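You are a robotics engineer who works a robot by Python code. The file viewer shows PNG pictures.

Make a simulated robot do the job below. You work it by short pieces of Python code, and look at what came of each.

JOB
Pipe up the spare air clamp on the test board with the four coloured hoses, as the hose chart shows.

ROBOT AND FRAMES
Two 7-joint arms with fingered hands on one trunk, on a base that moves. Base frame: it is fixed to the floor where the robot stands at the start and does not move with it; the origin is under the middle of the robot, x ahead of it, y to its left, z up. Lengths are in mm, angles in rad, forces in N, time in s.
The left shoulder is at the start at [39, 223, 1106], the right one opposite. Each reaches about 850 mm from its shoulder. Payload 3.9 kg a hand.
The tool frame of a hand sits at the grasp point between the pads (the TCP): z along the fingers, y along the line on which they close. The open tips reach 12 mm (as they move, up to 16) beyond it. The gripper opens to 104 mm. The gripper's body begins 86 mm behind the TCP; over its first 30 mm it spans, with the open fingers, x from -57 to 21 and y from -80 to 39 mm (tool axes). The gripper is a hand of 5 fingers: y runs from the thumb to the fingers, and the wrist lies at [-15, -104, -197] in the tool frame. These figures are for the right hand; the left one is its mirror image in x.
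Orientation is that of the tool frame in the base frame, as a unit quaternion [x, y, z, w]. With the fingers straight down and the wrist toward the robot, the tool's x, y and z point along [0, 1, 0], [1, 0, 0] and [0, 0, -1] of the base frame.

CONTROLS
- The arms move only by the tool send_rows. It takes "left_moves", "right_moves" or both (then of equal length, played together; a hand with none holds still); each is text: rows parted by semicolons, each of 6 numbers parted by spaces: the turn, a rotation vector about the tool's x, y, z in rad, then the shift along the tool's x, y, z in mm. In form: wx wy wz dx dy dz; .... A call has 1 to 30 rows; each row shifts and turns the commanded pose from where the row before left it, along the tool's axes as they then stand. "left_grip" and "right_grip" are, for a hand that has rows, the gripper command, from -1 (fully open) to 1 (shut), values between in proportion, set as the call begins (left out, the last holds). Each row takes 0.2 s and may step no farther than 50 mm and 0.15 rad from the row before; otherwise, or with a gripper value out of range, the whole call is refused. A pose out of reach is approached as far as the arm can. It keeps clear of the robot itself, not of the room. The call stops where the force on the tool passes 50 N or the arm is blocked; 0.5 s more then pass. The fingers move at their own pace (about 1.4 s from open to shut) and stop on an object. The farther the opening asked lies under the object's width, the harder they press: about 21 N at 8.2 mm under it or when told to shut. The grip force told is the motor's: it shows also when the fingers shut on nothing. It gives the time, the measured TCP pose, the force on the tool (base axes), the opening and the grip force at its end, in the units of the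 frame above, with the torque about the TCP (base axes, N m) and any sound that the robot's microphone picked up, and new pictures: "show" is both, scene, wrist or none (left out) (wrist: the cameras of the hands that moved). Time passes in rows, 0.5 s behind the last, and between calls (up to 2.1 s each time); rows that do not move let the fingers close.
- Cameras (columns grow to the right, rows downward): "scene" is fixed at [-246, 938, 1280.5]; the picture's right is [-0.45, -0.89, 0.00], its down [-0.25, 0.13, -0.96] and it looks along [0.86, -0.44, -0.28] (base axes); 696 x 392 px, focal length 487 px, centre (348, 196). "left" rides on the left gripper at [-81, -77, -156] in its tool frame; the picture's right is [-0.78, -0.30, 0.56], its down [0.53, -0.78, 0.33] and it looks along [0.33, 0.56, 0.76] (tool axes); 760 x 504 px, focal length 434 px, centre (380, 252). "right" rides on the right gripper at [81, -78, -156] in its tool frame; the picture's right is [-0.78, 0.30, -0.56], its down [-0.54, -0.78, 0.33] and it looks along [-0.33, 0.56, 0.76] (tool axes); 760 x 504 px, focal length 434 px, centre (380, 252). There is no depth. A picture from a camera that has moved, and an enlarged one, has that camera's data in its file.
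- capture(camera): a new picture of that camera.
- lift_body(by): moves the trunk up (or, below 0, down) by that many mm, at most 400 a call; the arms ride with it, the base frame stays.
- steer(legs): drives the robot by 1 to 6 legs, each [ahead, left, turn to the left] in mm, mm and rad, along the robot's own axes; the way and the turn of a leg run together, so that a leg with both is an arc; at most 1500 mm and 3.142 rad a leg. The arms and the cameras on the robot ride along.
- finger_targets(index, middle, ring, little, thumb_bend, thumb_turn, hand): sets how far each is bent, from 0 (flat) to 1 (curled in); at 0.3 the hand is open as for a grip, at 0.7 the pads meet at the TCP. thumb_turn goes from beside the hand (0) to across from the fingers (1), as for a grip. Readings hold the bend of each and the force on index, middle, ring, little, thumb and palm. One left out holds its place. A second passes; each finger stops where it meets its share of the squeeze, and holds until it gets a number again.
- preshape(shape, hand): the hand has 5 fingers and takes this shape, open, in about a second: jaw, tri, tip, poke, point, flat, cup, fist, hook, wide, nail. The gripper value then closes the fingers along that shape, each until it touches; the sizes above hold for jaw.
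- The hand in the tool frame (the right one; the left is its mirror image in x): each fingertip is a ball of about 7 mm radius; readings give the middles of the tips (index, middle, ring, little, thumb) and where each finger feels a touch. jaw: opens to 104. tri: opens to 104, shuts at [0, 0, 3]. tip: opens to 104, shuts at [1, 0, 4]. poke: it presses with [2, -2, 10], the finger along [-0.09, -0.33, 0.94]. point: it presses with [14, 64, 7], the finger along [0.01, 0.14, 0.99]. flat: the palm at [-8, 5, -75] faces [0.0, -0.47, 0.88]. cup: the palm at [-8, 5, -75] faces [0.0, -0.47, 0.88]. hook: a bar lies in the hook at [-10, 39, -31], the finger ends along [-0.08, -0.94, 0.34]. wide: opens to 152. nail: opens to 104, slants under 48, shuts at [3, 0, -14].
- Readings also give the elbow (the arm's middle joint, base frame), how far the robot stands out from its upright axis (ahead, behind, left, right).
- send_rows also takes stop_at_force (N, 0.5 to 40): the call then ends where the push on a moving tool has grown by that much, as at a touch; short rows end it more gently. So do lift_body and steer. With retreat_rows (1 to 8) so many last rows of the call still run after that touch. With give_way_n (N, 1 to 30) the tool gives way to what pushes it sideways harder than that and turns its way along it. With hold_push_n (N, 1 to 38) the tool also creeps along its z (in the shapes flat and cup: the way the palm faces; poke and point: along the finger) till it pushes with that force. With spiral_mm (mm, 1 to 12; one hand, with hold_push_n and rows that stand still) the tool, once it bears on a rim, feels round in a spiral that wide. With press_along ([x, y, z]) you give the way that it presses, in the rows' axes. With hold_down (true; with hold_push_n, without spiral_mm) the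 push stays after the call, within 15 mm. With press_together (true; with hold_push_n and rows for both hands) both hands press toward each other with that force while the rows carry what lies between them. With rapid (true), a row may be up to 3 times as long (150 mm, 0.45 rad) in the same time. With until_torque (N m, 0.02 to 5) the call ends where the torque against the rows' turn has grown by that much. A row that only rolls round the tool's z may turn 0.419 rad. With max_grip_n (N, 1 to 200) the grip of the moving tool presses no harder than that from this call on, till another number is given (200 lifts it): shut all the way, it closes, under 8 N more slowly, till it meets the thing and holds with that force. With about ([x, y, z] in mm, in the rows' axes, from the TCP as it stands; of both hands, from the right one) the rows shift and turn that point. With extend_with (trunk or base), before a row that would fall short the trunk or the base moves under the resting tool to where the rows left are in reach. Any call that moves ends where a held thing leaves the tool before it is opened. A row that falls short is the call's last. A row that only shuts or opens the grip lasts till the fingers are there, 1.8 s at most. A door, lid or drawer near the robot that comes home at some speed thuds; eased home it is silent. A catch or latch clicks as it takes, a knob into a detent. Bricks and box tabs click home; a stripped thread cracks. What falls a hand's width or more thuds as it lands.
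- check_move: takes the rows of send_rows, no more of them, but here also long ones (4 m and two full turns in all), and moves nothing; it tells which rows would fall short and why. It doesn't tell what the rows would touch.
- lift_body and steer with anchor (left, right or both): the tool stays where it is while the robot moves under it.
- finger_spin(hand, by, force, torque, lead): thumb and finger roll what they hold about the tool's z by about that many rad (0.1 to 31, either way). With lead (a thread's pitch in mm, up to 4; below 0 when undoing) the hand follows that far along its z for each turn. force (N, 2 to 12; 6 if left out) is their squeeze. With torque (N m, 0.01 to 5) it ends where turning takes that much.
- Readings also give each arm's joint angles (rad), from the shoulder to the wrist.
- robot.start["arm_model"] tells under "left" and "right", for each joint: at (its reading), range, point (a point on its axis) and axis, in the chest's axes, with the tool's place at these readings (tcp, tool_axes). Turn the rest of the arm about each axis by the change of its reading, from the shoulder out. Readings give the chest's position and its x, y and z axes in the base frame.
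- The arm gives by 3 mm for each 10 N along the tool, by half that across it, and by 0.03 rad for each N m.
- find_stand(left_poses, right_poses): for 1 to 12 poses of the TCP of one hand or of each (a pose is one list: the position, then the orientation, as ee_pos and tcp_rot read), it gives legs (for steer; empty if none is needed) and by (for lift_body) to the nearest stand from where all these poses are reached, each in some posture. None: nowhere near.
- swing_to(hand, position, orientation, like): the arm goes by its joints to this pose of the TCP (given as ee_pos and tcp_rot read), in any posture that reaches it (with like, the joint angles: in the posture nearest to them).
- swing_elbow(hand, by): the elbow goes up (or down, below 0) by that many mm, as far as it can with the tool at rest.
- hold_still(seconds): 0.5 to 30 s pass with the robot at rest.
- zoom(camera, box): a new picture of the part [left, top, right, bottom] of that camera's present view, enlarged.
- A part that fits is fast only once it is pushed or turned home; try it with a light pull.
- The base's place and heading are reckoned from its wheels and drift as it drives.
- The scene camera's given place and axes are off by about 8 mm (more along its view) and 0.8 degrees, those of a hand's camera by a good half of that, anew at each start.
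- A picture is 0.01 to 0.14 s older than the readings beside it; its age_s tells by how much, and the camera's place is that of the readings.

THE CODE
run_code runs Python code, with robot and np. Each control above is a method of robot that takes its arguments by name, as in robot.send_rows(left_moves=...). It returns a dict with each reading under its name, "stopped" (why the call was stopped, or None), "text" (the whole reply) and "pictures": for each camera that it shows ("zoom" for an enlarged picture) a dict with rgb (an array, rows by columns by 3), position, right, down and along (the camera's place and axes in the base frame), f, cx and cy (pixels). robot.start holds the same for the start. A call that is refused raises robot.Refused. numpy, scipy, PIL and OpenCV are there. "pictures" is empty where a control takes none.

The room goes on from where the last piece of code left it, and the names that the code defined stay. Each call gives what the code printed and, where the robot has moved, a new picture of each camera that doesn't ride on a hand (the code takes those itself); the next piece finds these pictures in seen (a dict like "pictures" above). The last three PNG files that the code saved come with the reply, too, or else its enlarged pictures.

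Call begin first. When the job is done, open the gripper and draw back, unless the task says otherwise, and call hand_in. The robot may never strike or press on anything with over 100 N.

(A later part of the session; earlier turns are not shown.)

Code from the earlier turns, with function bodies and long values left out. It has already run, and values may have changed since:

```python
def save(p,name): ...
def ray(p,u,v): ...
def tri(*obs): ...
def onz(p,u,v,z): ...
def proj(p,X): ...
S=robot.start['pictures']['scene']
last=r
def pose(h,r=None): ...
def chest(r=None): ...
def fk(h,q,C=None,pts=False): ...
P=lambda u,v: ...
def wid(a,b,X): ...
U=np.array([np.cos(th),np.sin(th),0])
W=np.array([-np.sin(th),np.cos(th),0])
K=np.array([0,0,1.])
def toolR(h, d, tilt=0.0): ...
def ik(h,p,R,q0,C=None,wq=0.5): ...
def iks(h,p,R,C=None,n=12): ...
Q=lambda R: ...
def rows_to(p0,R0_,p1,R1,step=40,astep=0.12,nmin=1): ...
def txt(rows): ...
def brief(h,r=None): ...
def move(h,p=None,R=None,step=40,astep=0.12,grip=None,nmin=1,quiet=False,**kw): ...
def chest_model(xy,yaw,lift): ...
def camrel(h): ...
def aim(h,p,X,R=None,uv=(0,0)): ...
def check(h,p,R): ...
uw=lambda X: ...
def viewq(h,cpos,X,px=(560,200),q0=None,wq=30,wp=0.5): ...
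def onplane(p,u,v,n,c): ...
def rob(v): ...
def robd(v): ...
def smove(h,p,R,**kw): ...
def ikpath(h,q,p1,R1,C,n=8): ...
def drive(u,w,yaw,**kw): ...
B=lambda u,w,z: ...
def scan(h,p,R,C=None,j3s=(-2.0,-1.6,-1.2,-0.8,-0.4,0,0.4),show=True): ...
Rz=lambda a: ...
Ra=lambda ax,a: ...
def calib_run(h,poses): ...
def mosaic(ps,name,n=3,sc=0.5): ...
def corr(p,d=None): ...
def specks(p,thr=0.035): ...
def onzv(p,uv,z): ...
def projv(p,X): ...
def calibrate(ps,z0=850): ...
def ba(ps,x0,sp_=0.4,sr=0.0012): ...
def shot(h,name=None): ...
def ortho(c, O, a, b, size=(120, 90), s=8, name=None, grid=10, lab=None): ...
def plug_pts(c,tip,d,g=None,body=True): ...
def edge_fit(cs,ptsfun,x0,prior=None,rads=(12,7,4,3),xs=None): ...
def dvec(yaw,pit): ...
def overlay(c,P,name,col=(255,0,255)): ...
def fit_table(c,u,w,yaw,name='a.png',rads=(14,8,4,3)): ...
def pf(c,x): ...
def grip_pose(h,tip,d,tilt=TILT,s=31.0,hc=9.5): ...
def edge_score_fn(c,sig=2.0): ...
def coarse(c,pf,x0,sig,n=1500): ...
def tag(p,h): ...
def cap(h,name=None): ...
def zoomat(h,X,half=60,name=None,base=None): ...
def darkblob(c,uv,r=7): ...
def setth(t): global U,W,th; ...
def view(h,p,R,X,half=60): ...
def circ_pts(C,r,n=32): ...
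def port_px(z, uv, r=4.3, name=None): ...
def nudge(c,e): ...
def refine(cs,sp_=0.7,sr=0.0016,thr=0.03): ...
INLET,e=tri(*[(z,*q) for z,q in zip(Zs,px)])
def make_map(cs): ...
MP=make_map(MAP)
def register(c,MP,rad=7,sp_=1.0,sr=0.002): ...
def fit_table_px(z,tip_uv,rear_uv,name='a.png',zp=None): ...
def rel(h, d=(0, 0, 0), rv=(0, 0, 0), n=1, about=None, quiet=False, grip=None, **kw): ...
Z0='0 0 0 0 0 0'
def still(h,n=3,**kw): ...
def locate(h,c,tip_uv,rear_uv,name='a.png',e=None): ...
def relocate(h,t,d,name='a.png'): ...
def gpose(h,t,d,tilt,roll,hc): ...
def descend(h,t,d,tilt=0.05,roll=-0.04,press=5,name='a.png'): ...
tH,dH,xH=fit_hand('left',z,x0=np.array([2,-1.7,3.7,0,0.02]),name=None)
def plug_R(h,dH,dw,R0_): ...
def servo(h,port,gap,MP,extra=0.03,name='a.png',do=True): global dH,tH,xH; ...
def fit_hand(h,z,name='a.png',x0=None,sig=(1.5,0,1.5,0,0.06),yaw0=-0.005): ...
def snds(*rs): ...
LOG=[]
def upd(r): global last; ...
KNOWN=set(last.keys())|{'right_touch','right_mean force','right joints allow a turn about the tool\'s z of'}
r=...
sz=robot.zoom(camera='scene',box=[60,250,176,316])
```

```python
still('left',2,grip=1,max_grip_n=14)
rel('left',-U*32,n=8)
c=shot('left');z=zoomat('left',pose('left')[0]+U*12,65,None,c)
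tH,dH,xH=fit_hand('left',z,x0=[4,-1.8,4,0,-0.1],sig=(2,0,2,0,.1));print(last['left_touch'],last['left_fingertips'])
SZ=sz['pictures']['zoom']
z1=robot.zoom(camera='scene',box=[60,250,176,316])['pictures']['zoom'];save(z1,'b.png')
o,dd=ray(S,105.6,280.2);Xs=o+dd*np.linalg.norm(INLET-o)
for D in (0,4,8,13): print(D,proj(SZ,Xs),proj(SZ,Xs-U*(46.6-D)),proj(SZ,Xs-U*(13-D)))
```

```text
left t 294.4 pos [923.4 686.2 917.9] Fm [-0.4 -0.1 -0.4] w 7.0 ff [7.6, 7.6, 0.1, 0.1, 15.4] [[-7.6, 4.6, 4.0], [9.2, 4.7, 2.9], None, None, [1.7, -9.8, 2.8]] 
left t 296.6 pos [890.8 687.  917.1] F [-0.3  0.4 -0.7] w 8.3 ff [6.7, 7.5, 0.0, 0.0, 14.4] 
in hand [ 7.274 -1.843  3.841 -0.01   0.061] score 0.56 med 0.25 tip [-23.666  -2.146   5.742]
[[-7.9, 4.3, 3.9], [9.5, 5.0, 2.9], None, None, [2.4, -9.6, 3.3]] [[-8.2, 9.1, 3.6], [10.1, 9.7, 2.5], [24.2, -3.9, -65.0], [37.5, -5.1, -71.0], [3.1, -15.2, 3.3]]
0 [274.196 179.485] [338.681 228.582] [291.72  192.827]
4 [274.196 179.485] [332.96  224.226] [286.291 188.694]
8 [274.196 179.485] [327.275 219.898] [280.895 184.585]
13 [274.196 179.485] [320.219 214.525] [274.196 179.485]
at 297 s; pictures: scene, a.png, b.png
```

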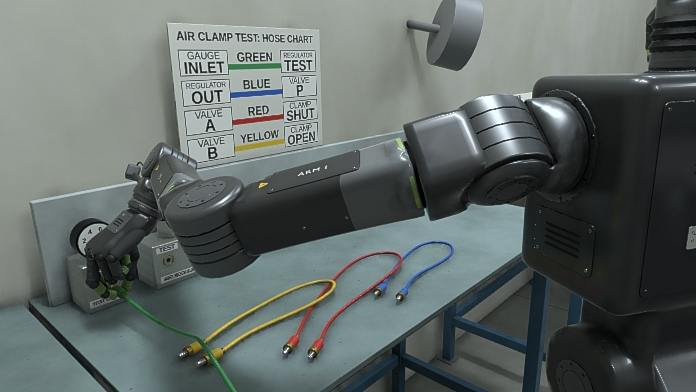

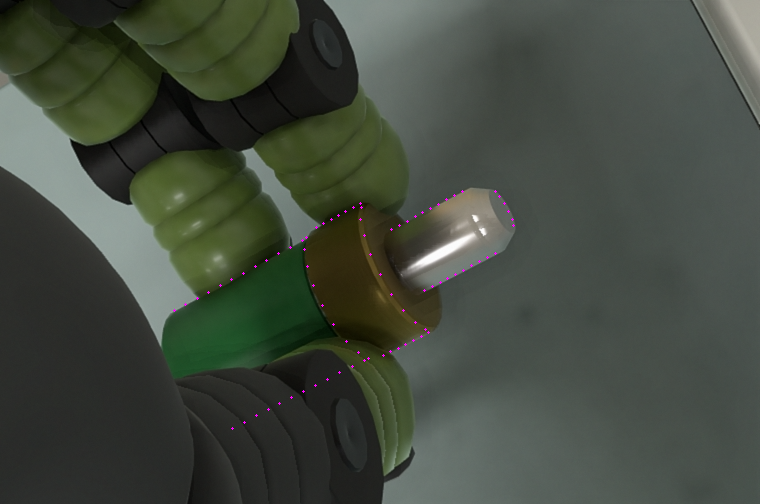

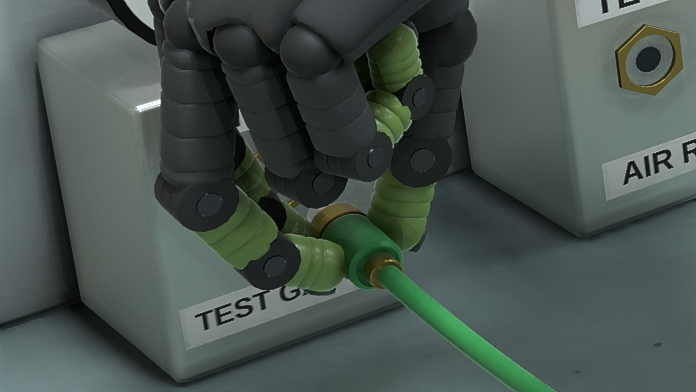

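```python
servo('left',INLET,24,MP,extra=0.0)
servo('left',INLET,24,MP,extra=0.0)
def depth(h,port): return round((pose(h)[0]+pose(h)[1]@tH)@U-port@U,1)
def push(h,port,fmax,step=2,nmax=12,dmax=99):
    for i in range(nmax):
        r=rel(h,U*step,n=3,quiet=True);r2=upd(robot.send_rows(**{h+'_moves':Z0+';'+Z0}))
        F=uw(np.array(last[h+'_mean force']));print('  depth',depth(h,port),'F',F.round(1),'ff',last[h+'_finger forces'],'T',last[h+'_wrist_torque'],snds(r,r2),r['stopped'] or '')
        if -F[0]>fmax or snds(r,r2) or depth(h,port)>dmax or r['stopped']:break
rel('left',U*22,n=7)
push('left',INLET,6)
```

```text
reg 22 [-2.1 -2.  -1.7  7.7  0.5 -3.7] med 0.28
in hand [ 8.218 -1.812  3.907 -0.007  0.125] score 0.49 med 0.23 tip [-22.538  -2.038   7.782]
tip [912.662 685.183 909.584] dir [ 0.999 -0.002 -0.044] err [ 9.15  -0.139  5.347] rv [ 0.    -0.044  0.002] [[-8.0, 4.4, 4.4], [10.1, 5.3, 3.3], None, None, [3.1, -9.9, 3.6]]
left t 299.1 pos [900.6 687.6 922.9] F [ 0.9  0.6 -1. ] w 7.8 ff [6.0, 7.8, 0.0, 0.1, 13.8] 
reg 10 [ 0.4  0.2 -0.   0.5  0.5  0.3] med 0.02
in hand [ 8.344 -1.803  3.889 -0.007  0.13 ] score 0.48 med 0.24 tip [-22.394  -2.022   7.905]
tip [922.999 685.093 916.815] dir [ 1.     0.002 -0.008] err [-1.187 -0.049 -1.884] rv [-0.    -0.008 -0.002] [[-8.5, 4.3, 4.1], [10.2, 5.3, 3.0], None, None, [3.7, -10.5, 2.7]]
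left t 300.8 pos [902.5 687.3 920.8] F [-0.4 -0.3 -0.9] w 7.8 ff [6.0, 7.7, 0.0, 0.0, 13.8] 
left t 302.7 pos [920.5 686.4 919.3] F [-0.8  0.6 -0.9] w 7.7 ff [6.3, 7.4, 0.1, 0.0, 13.7] 
  depth 0.6 F [-1.  -0.2 -0.3] ff [6.3, 7.4, 0.1, 0.0, 13.8, 0.0] T [0.02, 0.01, -0.01] [] 
  depth 1.9 F [-4.  -0.2 -1.2] ff [6.2, 7.7, 0.0, 0.1, 14.4, 0.0] T [-0.04, 0.05, -0.02] [] 
  depth 2.2 F [-6.8  0.5 -2. ] ff [6.3, 8.0, 0.0, 0.0, 14.8, 0.1] T [0.01, 0.02, -0.01] []
at 307 s; pictures: scene, a.png
```

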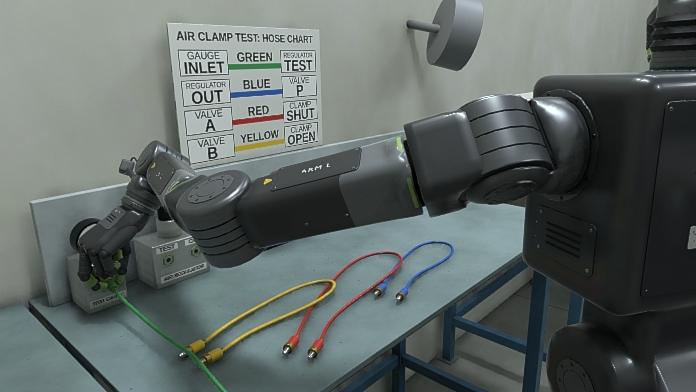

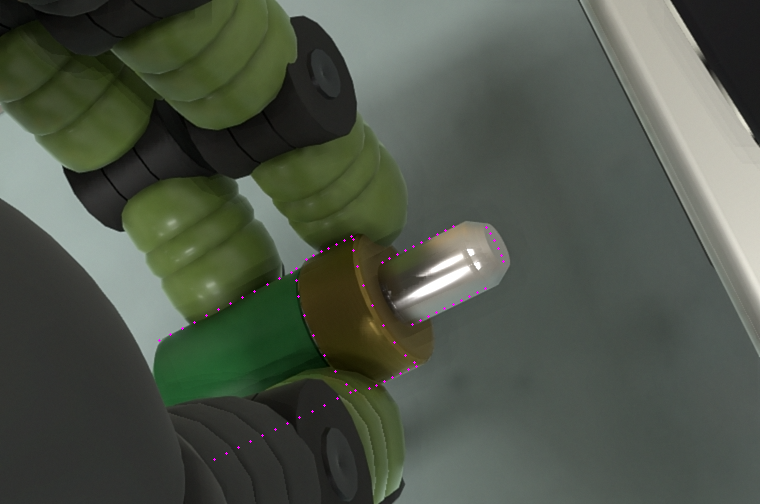

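```python
def touch_axis(h,n=8,xtip=28.):
    T=[]
    for i in range(n):
        r=upd(robot.hold_still(seconds=0.5));t=r.get(h+'_touch')
        if t and t[0] and t[1] and t[4]:T.append([t[0],t[1],t[4]])
    T=np.array(T).mean(0);sg=1 if h=='right' else -1;xs=sg*T[:,0]
    rad=lambda x: 7.9 if xtip-x<21.5 else 7.4
    A=np.array([[1,xs[0],1],[1,xs[1],1],[1,xs[2],-1]]);b=np.array([T[0,1]-rad(xs[0]),T[1,1]-rad(xs[1]),T[2,1]+rad(xs[2])])
    y0,yaw,pen=np.linalg.solve(A,b);print('touch',T.round(1).tolist(),'y',round(y0,2),'yaw',round(yaw,3),'pen',round(pen,2),'z',T[:,2].mean().round(1));return y0,yaw
def fit_hand(h,z,name='a.png',x0=None,sig=(1.5,0,1.5,0,0.06),sy=0.12,syaw=0.006):
    tp,tR=z['tp'],z['tR'];sg=1 if h=='right' else -1;y0,yaw0=TA[h]
    def td(x):
        d=np.array([sg*np.cos(x[3])*np.cos(x[4]),np.sin(x[3])*np.cos(x[4]),np.sin(x[4])]);return np.array(x[:3])+31*d,d
    def pf(c,x):
        t,d=td(x);return plug_pts(c,tp+tR@t,tR@d)
    x0=np.array([-sg*2.,y0,3.7,0,0.02]) if x0 is None else np.array(x0,float);x0[1]=y0+yaw0*sg*x0[0];x0[3]=yaw0;sig=np.array(sig)*[1,0,1,0,1]
    res=[]
    for k in range(2):
        x,s=coarse(z,pf,x0,sig,n=700)
        x,m=edge_fit([z],pf,x,prior=lambda x:[(x[1]-y0-yaw0*sg*x[0]-YB[h])/sy,(x[3]-yaw0)/syaw],rads=(8,5,4,3),xs=[1,1,1,.03,.03])
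        res.append((edge_score_fn(z,1.5)(*pf(z,x)),x,m))
    s,x,m=max(res,key=lambda a:a[0])
    if name:overlay(z,pf(z,x)[0],name)
    t,d=td(x);print('in hand',x,'score',round(float(s),2),'med',round(m,2),'tip',t);return t,d,x
YB={'left':0.4,'right':0.0};TA={}
rel('left',-U*30,n=8)
TA['left']=touch_axis('left',xtip=23)
c=shot('left');z=zoomat('left',pose('left')[0]+U*12,65,None,c)
fit_hand('left',z,x0=[8,-2,4,0,0.0],sy=3,syaw=0.2,name=None)
tH,dH,xH=fit_hand('left',z,x0=[8,-2,4,0,0.0])
```

```text
left t 308.8 pos [897.7 687.  919.8] F [-0.2 -0.2 -0.7] w 7.6 ff [7.9, 6.1, 0.1, 0.0, 14.4] 
touch [[-8.0, 5.2, 4.0], [9.8, 5.8, 3.2], [2.0, -9.6, 2.7]] y -2.27 yaw -0.061 pen 0.03 z 3.3
in hand [ 6.579 -0.821  4.216 -0.061 -0.033] score 0.58 med 0.15 tip [-24.347  -2.695   3.182]
in hand [ 6.265 -1.322  3.178 -0.055 -0.024] score 0.57 med 0.26 tip [-24.68   -3.019   2.443]
at 313 s; pictures: scene, a.png
```

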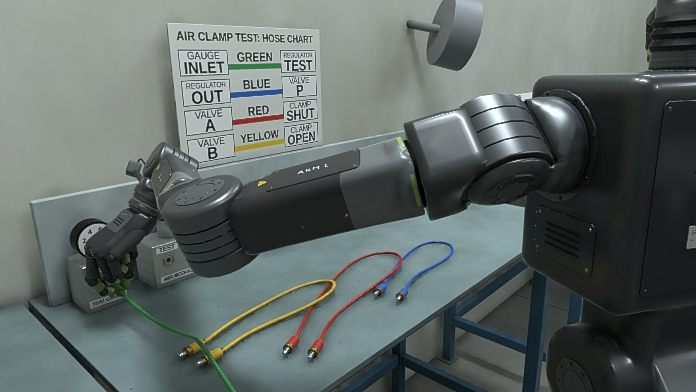

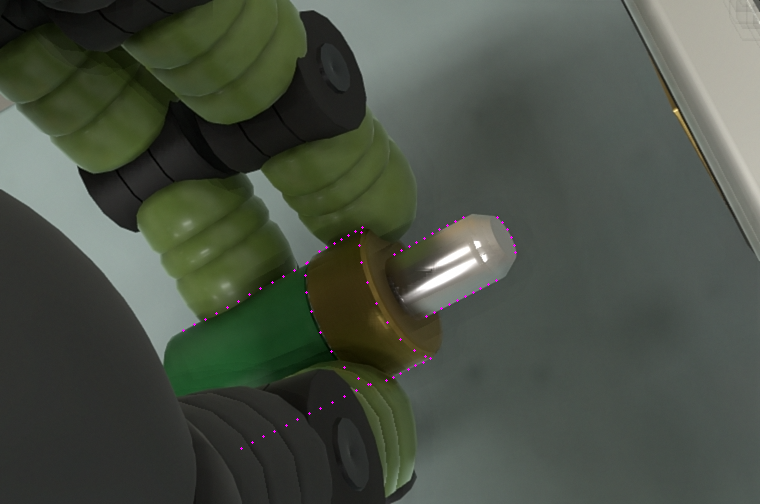

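```python
servo('left',INLET,25,MP,extra=0.055)
servo('left',INLET,25,MP,extra=0.055)
rel('left',U*22,n=7)
push('left',INLET,9)
```

```text
reg 13 [-1.9  0.7  1.   2.5  0.7  1.1] med 0.05
in hand [ 6.26  -1.329  3.168 -0.055 -0.024] score 0.56 med 0.25 tip [-24.685  -3.021   2.424]
tip [921.906 683.754 920.899] dir [ 0.987 -0.045  0.157] err [-1.093  1.29  -5.968] rv [-0.003  0.103  0.045] [[-7.3, 6.8, 3.4], [10.3, 5.6, 4.0], None, None, [1.7, -9.8, 2.8]]
left t 315.0 pos [895.4 686.7 916.8] F [-0.3 -0.9 -1. ] w 6.5 ff [6.8, 7.2, 0.0, 0.0, 14.1] 
reg 14 [ 0.1 -0.8  0.5 -0.9  2.1  1.8] med 0.09
in hand [ 6.248 -1.317  3.19  -0.054 -0.027] score 0.59 med 0.25 tip [-24.695  -2.998   2.368]
tip [921.143 685.593 915.227] dir [ 0.998 -0.003  0.061] err [-0.33  -0.549 -0.296] rv [-0.     0.006  0.003] [[-8.9, 6.0, 4.5], [9.4, 5.9, 4.0], None, None, [2.4, -8.8, 3.1]]
left t 316.6 pos [895.5 685.2 916.3] F [-0.1  0.  -0.8] w 7.1 ff [7.0, 7.2, 0.0, 0.0, 14.4] 
left t 318.7 pos [917.9 686.7 917.5] F [-0.3  0.  -0.4] w 7.7 ff [7.5, 6.7, 0.1, 0.1, 14.5] 
  depth -0.7 F [-0.9  0.1 -0.6] ff [7.4, 6.1, 0.1, 0.0, 13.9, 0.0] T [0.0, -0.02, -0.02] [] 
  depth 1.0 F [-0.6 -0.2 -0.2] ff [7.3, 6.1, 0.1, 0.0, 13.8, 0.0] T [0.01, -0.01, 0.0] [] 
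  depth 1.8 F [-1.4 -0.1 -0.1] ff [7.2, 6.5, 0.0, 0.1, 13.7, 0.0] T [-0.02, 0.02, -0.05] [] 
  depth 3.9 F [-2.1  1.3  0.8] ff [7.8, 6.6, 0.0, 0.0, 13.7, 0.1] T [-0.01, -0.02, 0.01] [] 
  depth 6.1 F [-4.9  0.7  0.5] ff [7.3, 6.9, 0.0, 0.0, 13.8, 0.0] T [-0.01, -0.01, -0.04] [] 
  depth 5.7 F [-6.7  0.4  0.3] ff [6.6, 6.9, 0.0, 0.0, 14.5, 0.0] T [0.02, 0.02, -0.02] [] 
  depth 8.7 F [-7.7 -0.4  0.4] ff [8.7, 6.7, 0.0, 0.0, 15.0, 0.0] T [0.01, -0.05, -0.01] [] 
  depth 9.7 F [-11.4  -0.4   0.6] ff [10.3, 7.0, 0.0, 0.0, 16.1, 0.0] T [0.03, -0.07, 0.05] []
at 331 s; pictures: scene, a.png
```

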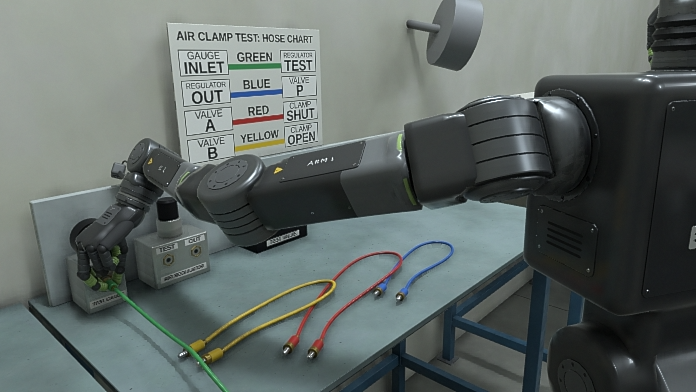

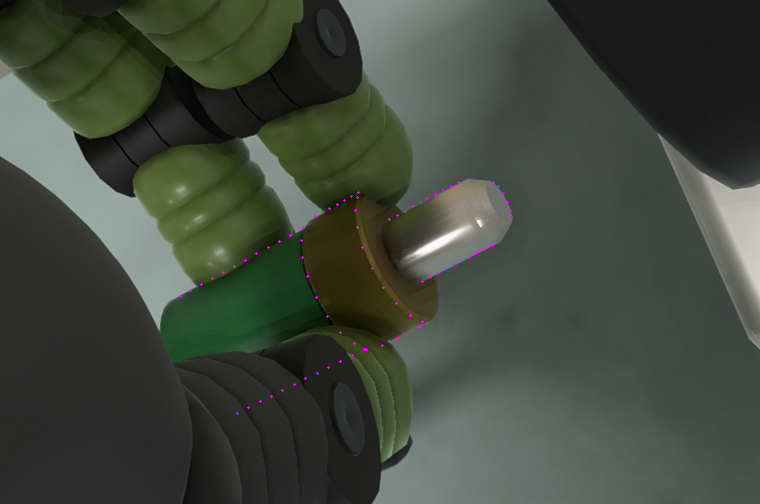

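```python
def unload(h,tol=1.2):
    for i in range(5):
        upd(robot.send_rows(**{h+'_moves':Z0+';'+Z0}));F=np.array(last[h+'_mean force'])
        f=F@U+0.5
        if abs(f)<tol:break
        rel(h,U*np.clip(f/2.6,-4,4),n=2,quiet=True)
    print('unloaded',uw(F).round(1),uw(pose(h)[0]))
unload('left')
def sz_(box,name):
    z=robot.zoom(camera='scene',box=box)['pictures']['zoom'];save(z,name);return z
a_=sz_([60,250,176,316],'a.png')
still('left',4,grip=0.55)
b_=sz_([60,250,176,316],'b.png')
```

```text
unloaded [-0.9 -1.   2. ] [929.234 685.092 916.3  ]
left t 339.0 pos [928.7 686.2 915.7] Fm [-0.3 -0.2  0.7] w 24.8 ff [0.0, 0.0, 0.0, 0.0, 0.0] None
at 339 s; pictures: scene, a.png, b.png
```

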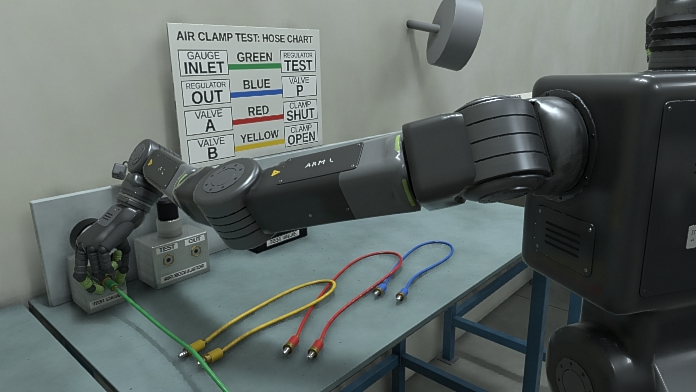

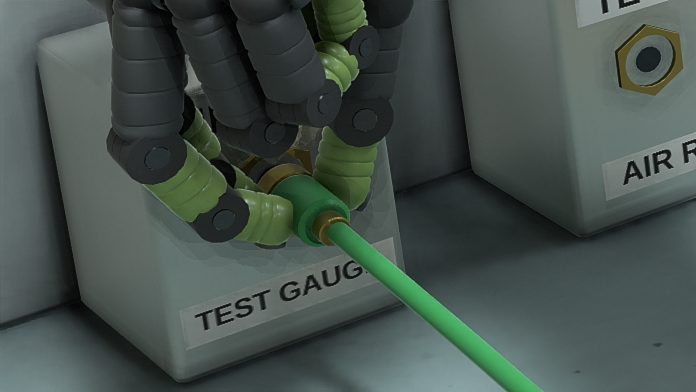

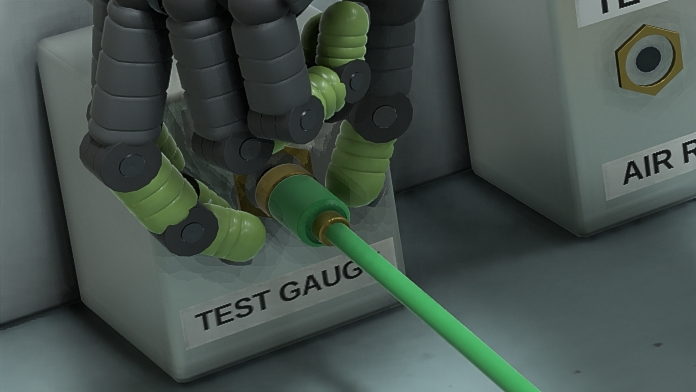

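```python
rel('left',K*28-U*12,n=5)
move('left',B(885,685,945),toolR('left',U,0.15),step=8,astep=0.05)
upd(robot.preshape(shape='tip',hand='left'));still('left',5,grip=0.52);print(last['left_fingertips'])
c=shot('left','b.png');e=register(c,MP);z=nudge(zoomat('left',INLET-U*20,60,None,c),e)
def fit_port(z,port,D0,name='a.png'):
    pf=lambda c,x: plug_pts(c,port+U*x[0]+W*x[1]+K*x[2],dvec(x[3],x[4]))
    x,s=coarse(z,pf,[D0,0,0,0,0],[2.5,0.3,0.3,0.02,0.02],n=700)
    x,m=edge_fit([z],pf,x,prior=lambda x:[x[1]/0.2,x[2]/0.2,x[3]/0.02,x[4]/0.02],rads=(6,4,3),xs=[1,1,1,.03,.03])
    if name:overlay(z,pf(z,x)[0],name)
    print('in port',x,'score',round(s,2),'med',round(m,2));return x
xp=fit_port(z,INLET,8)
```

```text
left t 340.5 pos [916.4 686.5 944.7] F [ 0.3 -0.   1. ] w 24.8 ff [0.0, 0.0, 0.1, 0.0, 0.0] 
left t 341.8 pos [603.2, 943.1, 944.9] F [0.5, -0.1, 0.6] w 24.8 g 0.2 ff [0.0, 0.1, 0.1, 0.0, 0.0, 0.1] q [0.778, 1.255, -0.606, 1.295, 0.646, -1.803, 1.962] stop: None
left t 345.3 pos [885.7 685.  944.7] Fm [-0.  -0.1  0. ] w 24.0 ff [0.0, 0.1, 0.0, 0.0, 0.1] None 
[[-0.1, 19.2, 4.1], [8.7, -4.3, -47.5], [25.6, -7.0, -55.4], [36.0, -7.5, -61.0], [-0.2, -20.2, 2.9]]
reg 20 [-0.7 -0.6  0.4 -0.8  1.6  1.3] med 0.1
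in port [ 6.637 -0.114  0.026  0.032  0.002] score 0.58 med 0.21
at 345 s; pictures: scene, b.png, a.png
```

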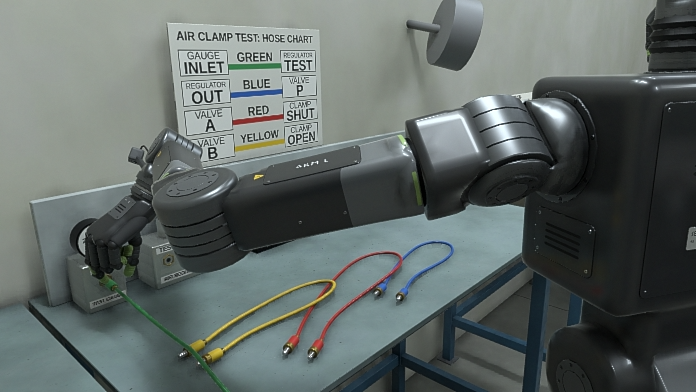

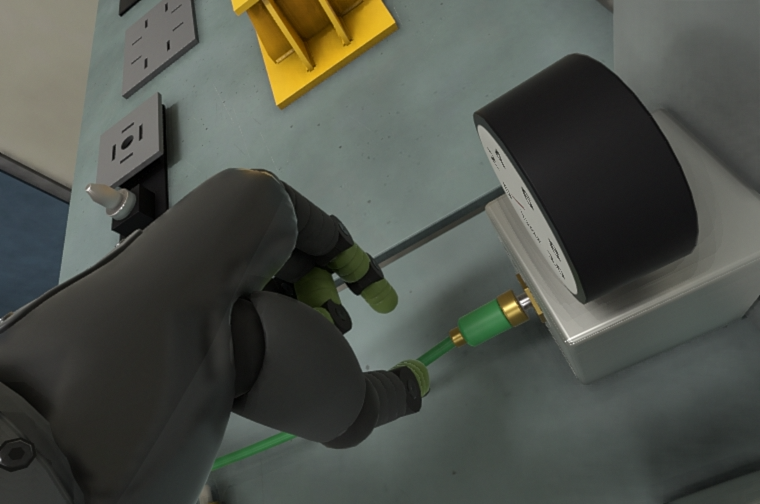

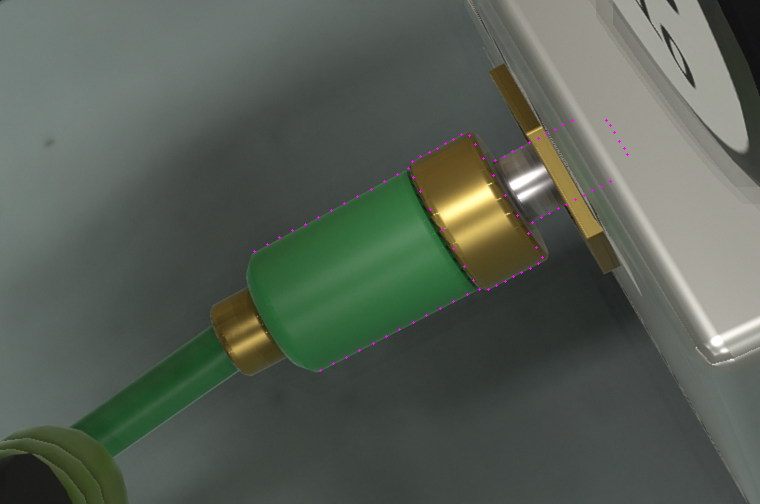

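```python
def behind(h,port,xp,tilt=0.15,s=48.5):
    R=toolR(h,U,tilt);C=port+U*xp[0]+W*xp[1]+K*xp[2]-dvec(xp[3],xp[4])*s
    p=C-R@np.array([0,-0.7,3.6])
    move(h,p+K*14,R,step=8,astep=0.05,quiet=True);move(h,p,R,step=4,quiet=True);upd(robot.hold_still(seconds=0.6))
    c=shot(h);e=register(c,MP);z=nudge(c,e);d=p-z['tp'];print('corr',uw(d))
    if np.linalg.norm(d)>0.6: rel(h,d,n=2,quiet=True)
    still(h,6,grip=1,max_grip_n=12)
behind('left',INLET,xp)
c=shot('left');z=zoomat('left',pose('left')[0]+U*12,65,'a.png',c)
tH=pose('left')[1].T@(INLET+U*xp[0]-pose('left')[0])
push('left',INLET,14,step=2,nmax=8)
c=shot('left');z=zoomat('left',pose('left')[0]+U*12,65,'b.png',c)
```

```text
reg 16 [-1.7 -0.2  0.3  4.5  1.4  0.1] med 0.13
corr [ 2.497 -1.534 -0.233]
left t 351.3 pos [904.4 684.9 919. ] Fm [-0.7 -0.   0.2] w 2.8 ff [4.3, 0.0, 0.0, 0.0, 4.0] [[-2.0, 5.3, 5.5], None, None, None, [-0.9, -3.8, 6.2]] 
  depth 7.3 F [-4.5  0.8  3.4] ff [0.1, 0.1, 0.0, 0.1, 0.0, 0.0] T [-0.01, 0.05, 0.05] [] 
  depth 9.5 F [-2.4  1.4  5. ] ff [0.0, 0.0, 0.1, 0.0, 0.0, 0.0] T [0.01, -0.05, -0.02] [] 
  depth 10.3 F [-4.1  1.2  3.4] ff [9.7, 0.0, 0.1, 0.0, 0.1, 0.0] T [0.06, -0.03, 0.05] [] 
  NEW stopped in row 1 (left hand) the held thing left the tool; the commanded pose is now the measured one
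left t 358.5 pos [910.2 687.6 923. ] F [-1.2  1.4  2.2] w 0.0 ff [0.1, 0.0, 0.0, 0.1, 0.0] stopped in row 1 (left hand): the held thing left the tool; the commanded pose is now the measured one
  depth 11.9 F [0.4 1.2 2.1] ff [0.1, 0.1, 0.0, 0.0, 0.1, 0.0] T [0.0, 0.0, 0.02] [] stopped in row 1 (left hand): the held thing left the tool; the commanded pose is now the measured one
at 360 s; pictures: scene, a.png, b.png
```

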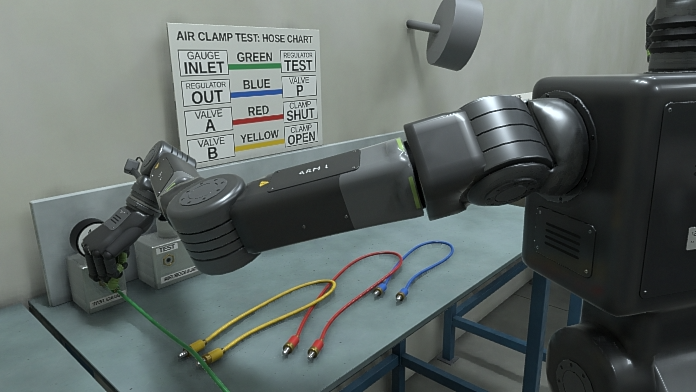

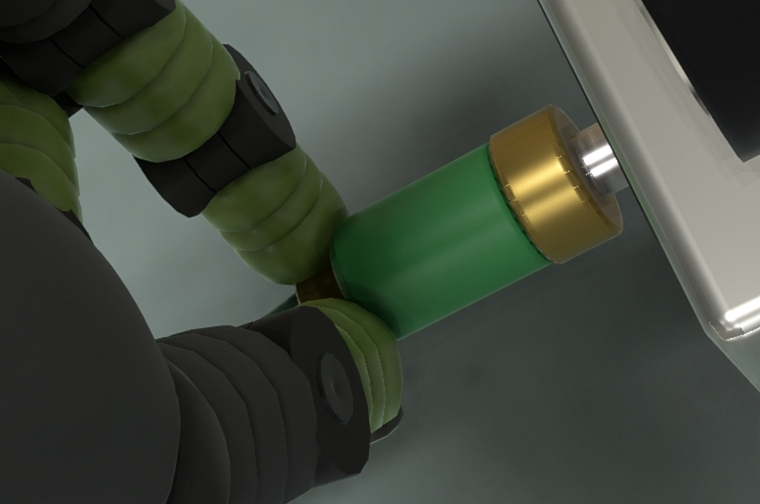

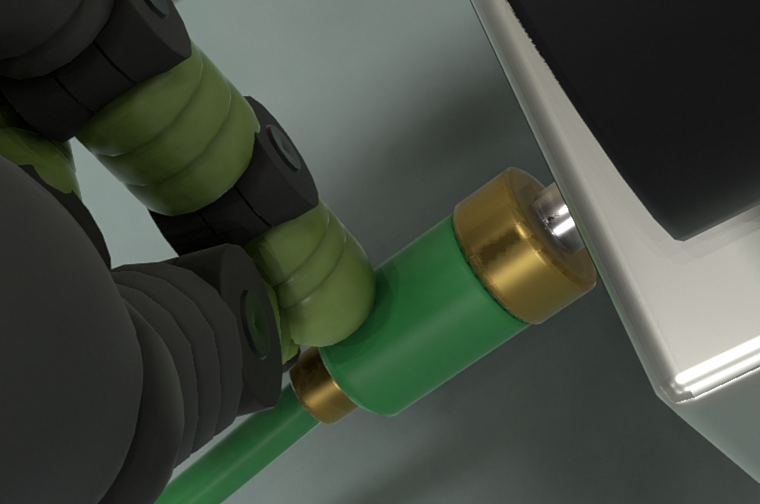

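```python
rel('left',K*12,n=4)
move('left',B(885,685,945),toolR('left',U,0.15),step=8,astep=0.05,grip=0.3)
upd(robot.preshape(shape='tri',hand='left'));still('left',5,grip=0.5,max_grip_n=200);print(last['left_fingertips'])
c=shot('left');e=register(c,MP);z=nudge(zoomat('left',INLET-U*20,60,None,c),e)
def fit_port(z,port,D0,name='a.png',syaw=0.006,p0=0.05):
    pf=lambda c,x: plug_pts(c,port+W*x[1]+K*x[2]+dvec(x[3],x[4])*(x[0]-3)+U*3,dvec(x[3],x[4]))
    x,s=coarse(z,pf,[D0,0,0,0,p0],[2.5,0.3,0.3,0.0,0.06],n=900)
    x,m=edge_fit([z],pf,x,prior=lambda x:[x[1]/0.15,x[2]/0.3,x[3]/syaw,x[4]/0.2],rads=(6,4,3),xs=[1,1,1,.03,.03])
    if name:overlay(z,pf(z,x)[0],name)
    print('in port',x,'score',round(s,2),'med',round(m,2));return x
xp=fit_port(z,INLET,6,p0=0.12);fit_port(z,INLET,6,None,0.1,p0=0.12)
b_=sz_([60,250,176,316],'b.png')
```

```text
left t 360.9 pos [910.1 687.8 934.3] F [0.7 0.2 0.8] w 0.0 ff [0.0, 0.0, 0.0, 0.1, 0.1] 
left t 362.2 pos [603.5, 941.9, 945.0] F [0.2, 0.1, 0.1] w 35.8 g 0.1 ff [0.0, 0.0, 0.0, 0.0, 0.0, 0.1] q [0.766, 1.246, -0.588, 1.299, 0.632, -1.815, 1.962] stop: None
left t 365.6 pos [885.3 684.1 944.9] Fm [-0.2  0.3 -0. ] w 26.9 ff [0.0, 0.1, 0.0, 0.0, 0.1] None 
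[[-8.6, 19.5, 3.8], [9.7, 20.0, 3.3], [24.7, -7.0, -56.6], [35.9, -7.6, -62.1], [-0.7, -20.7, 2.9]]
reg 19 [-0.8 -0.2 -0.4 -0.4  0.5 -0.1] med 0.08
in port [ 6.034 -0.241 -0.022  0.011  0.199] score 0.53 med 0.34
in port [ 5.48  -0.179 -0.25   0.053  0.083] score 0.53 med 0.18
at 366 s; pictures: scene, a.png, b.png
```

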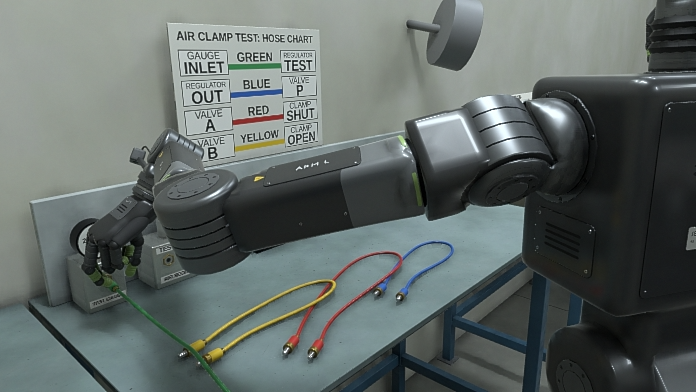

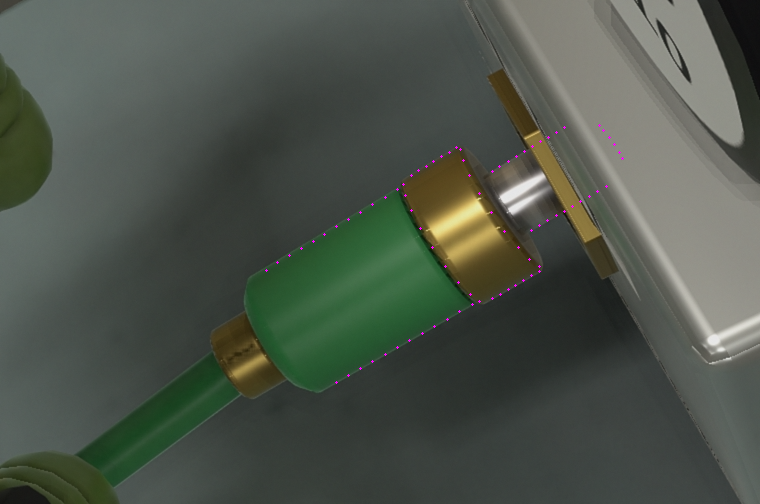

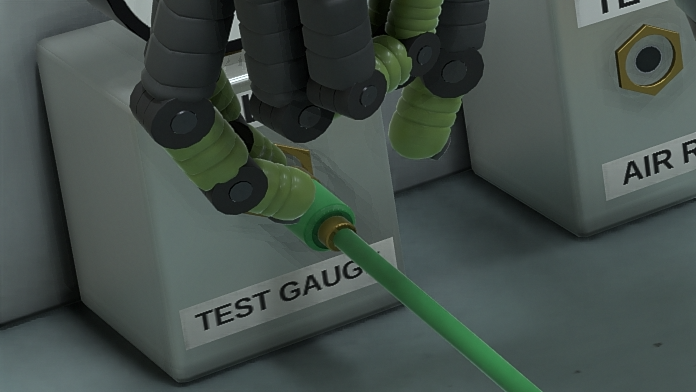

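```python
def regrip(h,port,D,yaw,pit,s=37.5,extra=0.05,f=14):
    global tH,dH
    d=dvec(yaw,pit);tip=port+U*3+d*(D-3);R=toolR(h,d,extra);p=tip-d*s-R@np.array([0,-1.2,3.2])
    move(h,p+K*15,R,step=8,astep=0.05,quiet=True);move(h,p,R,step=4,quiet=True);upd(robot.hold_still(seconds=0.6))
    c=shot(h);e=register(c,MP);z=nudge(c,e);dd=p-z['tp'];print('corr',uw(dd),'by reading',uw(p-pose(h)[0]))
    dd=(dd+p-pose(h)[0])/2
    if np.linalg.norm(dd)>0.5: rel(h,dd,n=2,quiet=True)
    still(h,6,grip=1,max_grip_n=f);print(last[h+'_fingertips'])
    tH=R.T@(tip-p);dH=R.T@d
regrip('left',INLET,5.6,0.05,0.1)
c=shot('left');z=zoomat('left',pose('left')[0]+U*12,65,'a.png',c)
rel('left',(0,0,0),W*0.09-K*0.045,n=4,about=tH-dH*2);still('left',3)
b_=sz_([60,250,176,316],'b.png')
```

```text
reg 8 [ 0.5 -1.4  0.2 -0.9  1.   1.1] med 0.08
corr [-0.192 -0.005  1.401] by reading [ 0.018 -0.467  1.211]
left t 372.0 pos [914.  685.6 915. ] Fm [-0.5  0.1  0.2] w 8.6 ff [4.5, 5.3, 0.1, 0.0, 9.8] [[-8.4, 6.2, 4.5], [6.6, 4.6, 4.0], None, None, [-0.1, -7.6, 3.0]] 
[[-8.3, 11.1, 3.4], [9.2, 9.4, 4.7], [24.1, -6.7, -63.5], [35.7, -6.9, -68.1], [0.1, -13.7, 3.6]]
left t 373.3 pos [913.1 687.1 915.9] F [ 1.9 -0.   0. ] w 8.6 ff [4.8, 5.0, 0.1, 0.0, 9.7] 
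left t 374.1 pos [913.1 687.1 915.9] Fm [ 0.7 -0.2 -0.4] w 8.6 ff [4.9, 5.0, 0.0, 0.0, 9.6] [[-7.4, 6.2, 3.9], [7.0, 4.8, 3.2], None, None, [0.5, -7.6, 2.8]]
at 374 s; pictures: scene, a.png, b.png
```

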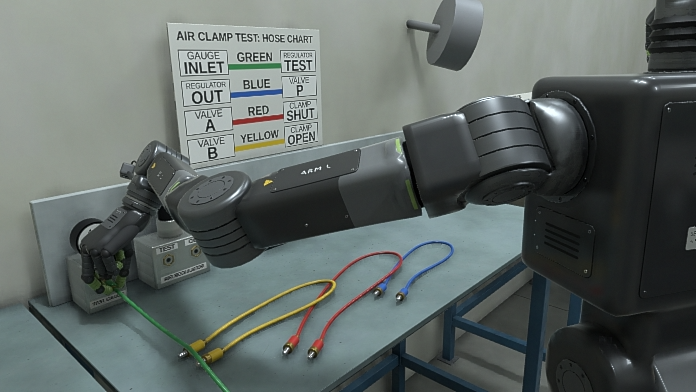

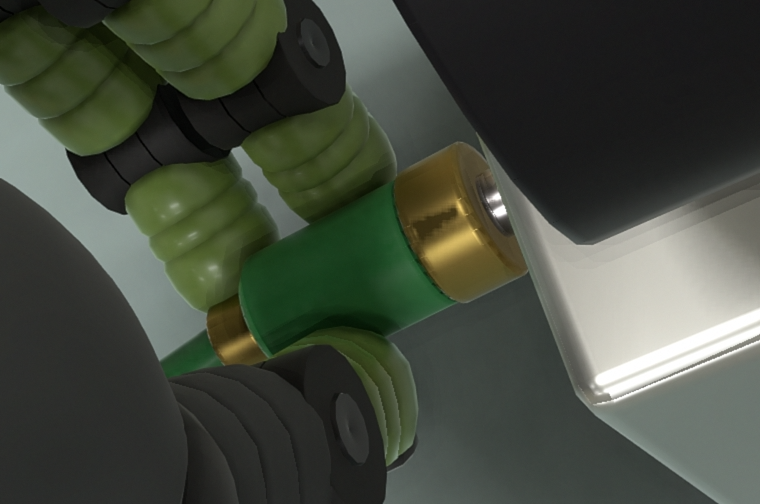

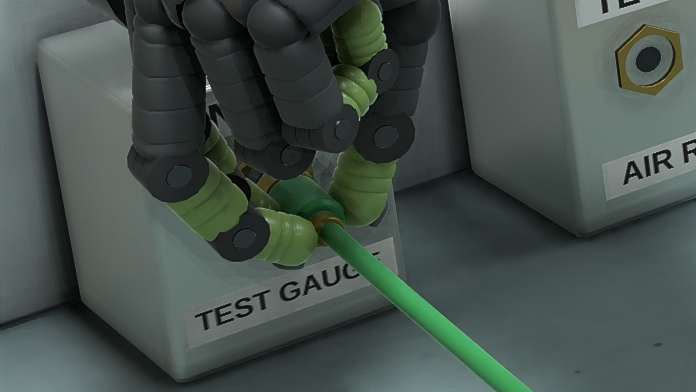

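```python
still('left',3,grip=1,max_grip_n=200)
push('left',INLET,22,step=2,nmax=14,dmax=17)
print(last['left_touch'])
c=shot('left');z=zoomat('left',pose('left')[0]+U*12,65,'a.png',c)
b_=sz_([60,250,176,316],'b.png')
```

```text
left t 374.8 pos [913.1 687.4 915.9] Fm [-0.1  0.3 -0.3] w 6.8 ff [7.6, 6.6, 0.1, 0.0, 14.1] [[-9.0, 6.1, 4.3], [8.8, 3.9, 3.5], None, None, [0.1, -7.9, 3.1]] 
  depth 6.2 F [-6.4  1.2  0.3] ff [9.9, 15.8, 0.0, 0.0, 21.4, 0.0] T [-0.03, 0.05, 0.0] [] 
  depth 6.5 F [-8.7  1.1 -0.8] ff [9.8, 17.0, 0.0, 0.1, 21.3, 0.0] T [-0.01, 0.03, 0.04] [] 
  depth 6.3 F [-12.5   1.8  -1.1] ff [9.4, 18.6, 0.0, 0.0, 21.5, 0.0] T [-0.02, 0.06, 0.04] [] 
  depth 7.7 F [-16.4   1.5  -1. ] ff [9.1, 20.6, 0.0, 0.0, 21.8, 0.0] T [0.0, 0.05, 0.05] [] 
  depth 8.4 F [-20.9   2.6  -0.6] ff [8.9, 23.1, 0.1, 0.1, 21.7, 0.0] T [-0.04, 0.08, 0.08] [] 
  depth 8.9 F [-23.5   2.8  -0.8] ff [8.7, 24.1, 0.1, 0.1, 21.8, 0.0] T [-0.01, 0.15, 0.12] [] 
[[-6.7, 4.4, 3.9], [5.4, 6.4, 3.7], None, None, [0.4, -9.0, 3.2]]
at 383 s; pictures: scene, a.png, b.png
```

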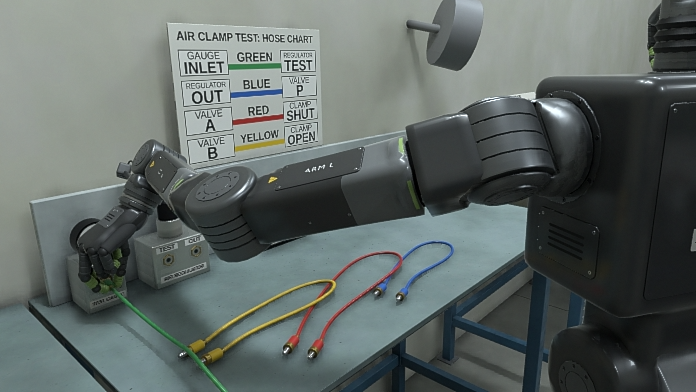

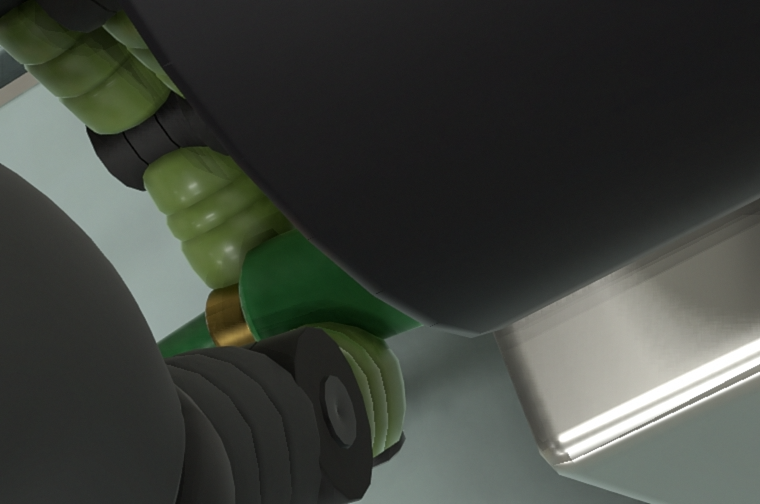

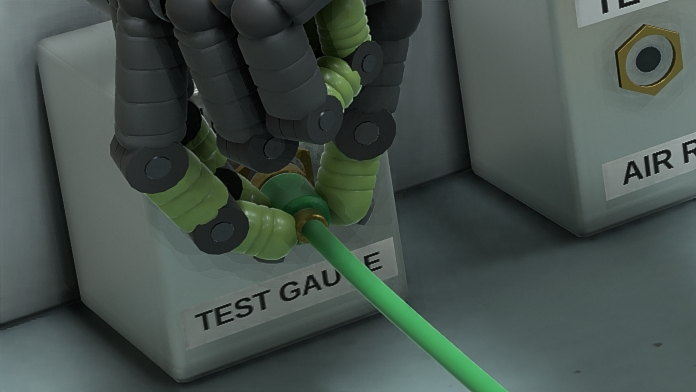

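```python
rel('left',-U*3,n=2,quiet=True);still('left',2)
rel('left',-W*2.5+K*1.0,K*0.03,n=3,quiet=True);still('left',2);print(last['left_wrist_torque'])
a_=sz_([60,250,176,316],'a.png')
rel('left',-W*2+K*0.7,K*0.03,n=3,quiet=True);still('left',2);print(last['left_wrist_torque'],depth('left',INLET))
b_=sz_([60,250,176,316],'b.png')
```

```text
left t 384.5 pos [916.7 688.8 918.8] Fm [-17.4   2.5  -1.3] w 4.6 ff [9.4, 21.4, 0.0, 0.0, 21.1] [[-7.2, 4.9, 5.3], [4.9, 5.7, 3.3], None, None, [0.7, -9.2, 2.7]] 
left t 386.0 pos [916.9 687.9 919.1] Fm [-16.    3.1  -1.2] w 4.1 ff [10.2, 21.7, 0.0, 0.1, 20.6] [[-6.7, 5.6, 4.1], [5.2, 6.5, 4.0], None, None, [1.0, -7.9, 2.8]] 
[-0.01, 0.06, 0.05]
left t 387.6 pos [916.4 686.2 920.1] Fm [-15.1   4.8  -1.1] w 4.1 ff [10.9, 21.4, 0.0, 0.0, 20.3] [[-7.1, 5.5, 4.5], [4.8, 6.2, 4.3], None, None, [0.5, -7.6, 2.9]] 
[-0.01, 0.12, 0.13] 8.3
at 388 s; pictures: scene, a.png, b.png
```

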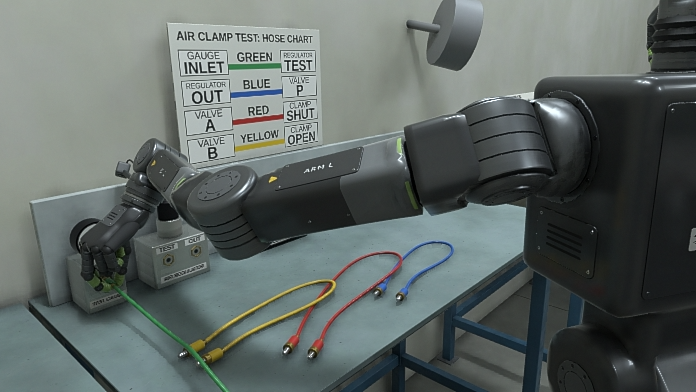

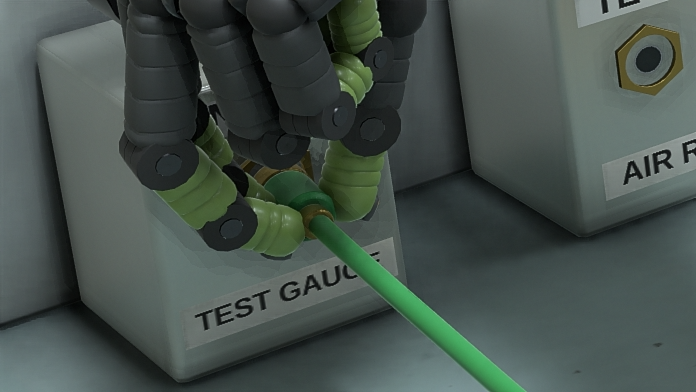

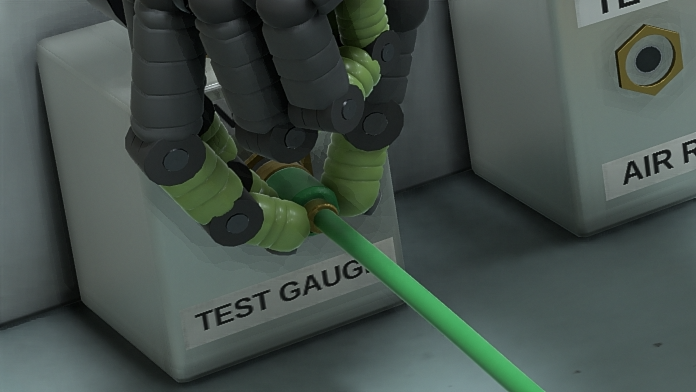

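```python
push('left',INLET,26,step=2,nmax=8,dmax=17)
print(last['left_touch'])
b_=sz_([60,250,176,316],'b.png')
```

```text
NEW heard snap
  depth 13.6 F [-12.3   4.2  -2. ] ff [10.8, 19.6, 0.0, 0.0, 20.3, 0.0] T [-0.03, 0.04, 0.08] ['heard: snap'] 
[[-7.4, 5.6, 4.3], [5.7, 6.4, 3.5], None, None, [-0.2, -7.6, 2.9]]
at 390 s; pictures: scene, b.png
```

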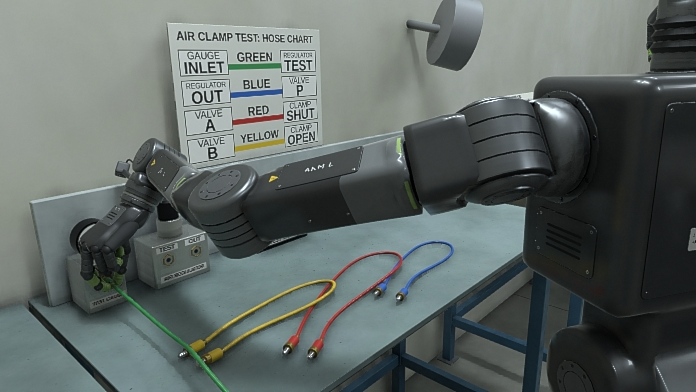

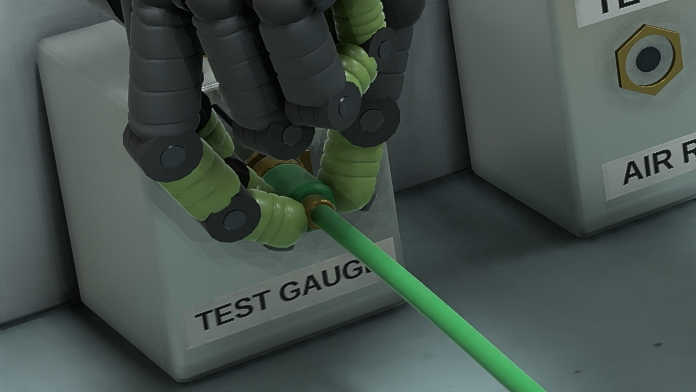

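```python
push('left',INLET,17,step=1.5,nmax=3,dmax=17)
rel('left',W*2.5,n=2,quiet=True)
unload('left')
def pull(h,port,f=6.5):
    d0=depth(h,port)
    for i in range(5):
        r=rel(h,-U*1.6,n=2,quiet=True);r2=upd(robot.send_rows(**{h+'_moves':Z0+';'+Z0}));F=uw(np.array(last[h+'_mean force']))
        print('  pull depth',depth(h,port),F.round(1),snds(r,r2))
        if F[0]>f or depth(h,port)<d0-3.5:break
pull('left',INLET);unload('left')
still('left',4,grip=0.5)
rel('left',K*28-U*12,n=5)
move('left',B(885,685,945),toolR('left',U,0.15),step=8,astep=0.05);upd(robot.hold_still(seconds=0.5))
c=shot('left');e=register(c,MP);z=nudge(zoomat('left',INLET-U*20,60,None,c),e);xp=fit_port(z,INLET,13,p0=0.0,syaw=0.02)
```

```text
depth 13.7 F [-12.8   3.7  -2.1] ff [10.8, 20.0, 0.0, 0.0, 20.3, 0.0] T [-0.03, 0.09, 0.08] [] 
  depth 13.9 F [-16.2   3.1  -2.4] ff [10.3, 21.2, 0.0, 0.0, 20.9, 0.0] T [-0.04, 0.12, 0.11] [] 
  depth 14.1 F [-19.8   3.1  -1.2] ff [10.1, 23.1, 0.0, 0.0, 21.1, 0.0] T [-0.01, 0.09, 0.15] [] 
unloaded [-1.2  2.2 -1.2] [920.113 684.527 918.8  ]
  pull depth 11.6 [ 1.4  1.7 -1.2] []
  pull depth 10.9 [ 5.6  1.5 -1.5] []
  pull depth 10.4 [ 7.7  1.1 -1. ] []
unloaded [-0.2 -0.3 -1. ] [919.729 685.832 920.8  ]
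left t 407.4 pos [920.  685.4 921. ] Fm [-0.2  0.2 -0.3] w 25.8 ff [0.0, 0.1, 0.0, 0.0, 0.1] None 
left t 408.8 pos [907.6 685.7 947.6] F [-0.7  1.   0. ] w 25.8 ff [0.1, 0.0, 0.1, 0.0, 0.0] 
left t 409.9 pos [603.7, 940.9, 944.9] F [0.6, -0.2, -0.9] w 25.8 g 0.0 ff [0.0, 0.0, 0.0, 0.0, 0.0, 0.0] q [0.768, 1.253, -0.586, 1.302, 0.644, -1.81, 1.963] stop: None
reg 19 [-0.2 -0.8  0.2  1.5 -0.2  1.1] med 0.1
in port [12.456 -0.119 -0.071  0.    -0.053] score 0.55 med 0.04
at 410 s; pictures: scene, a.png
```

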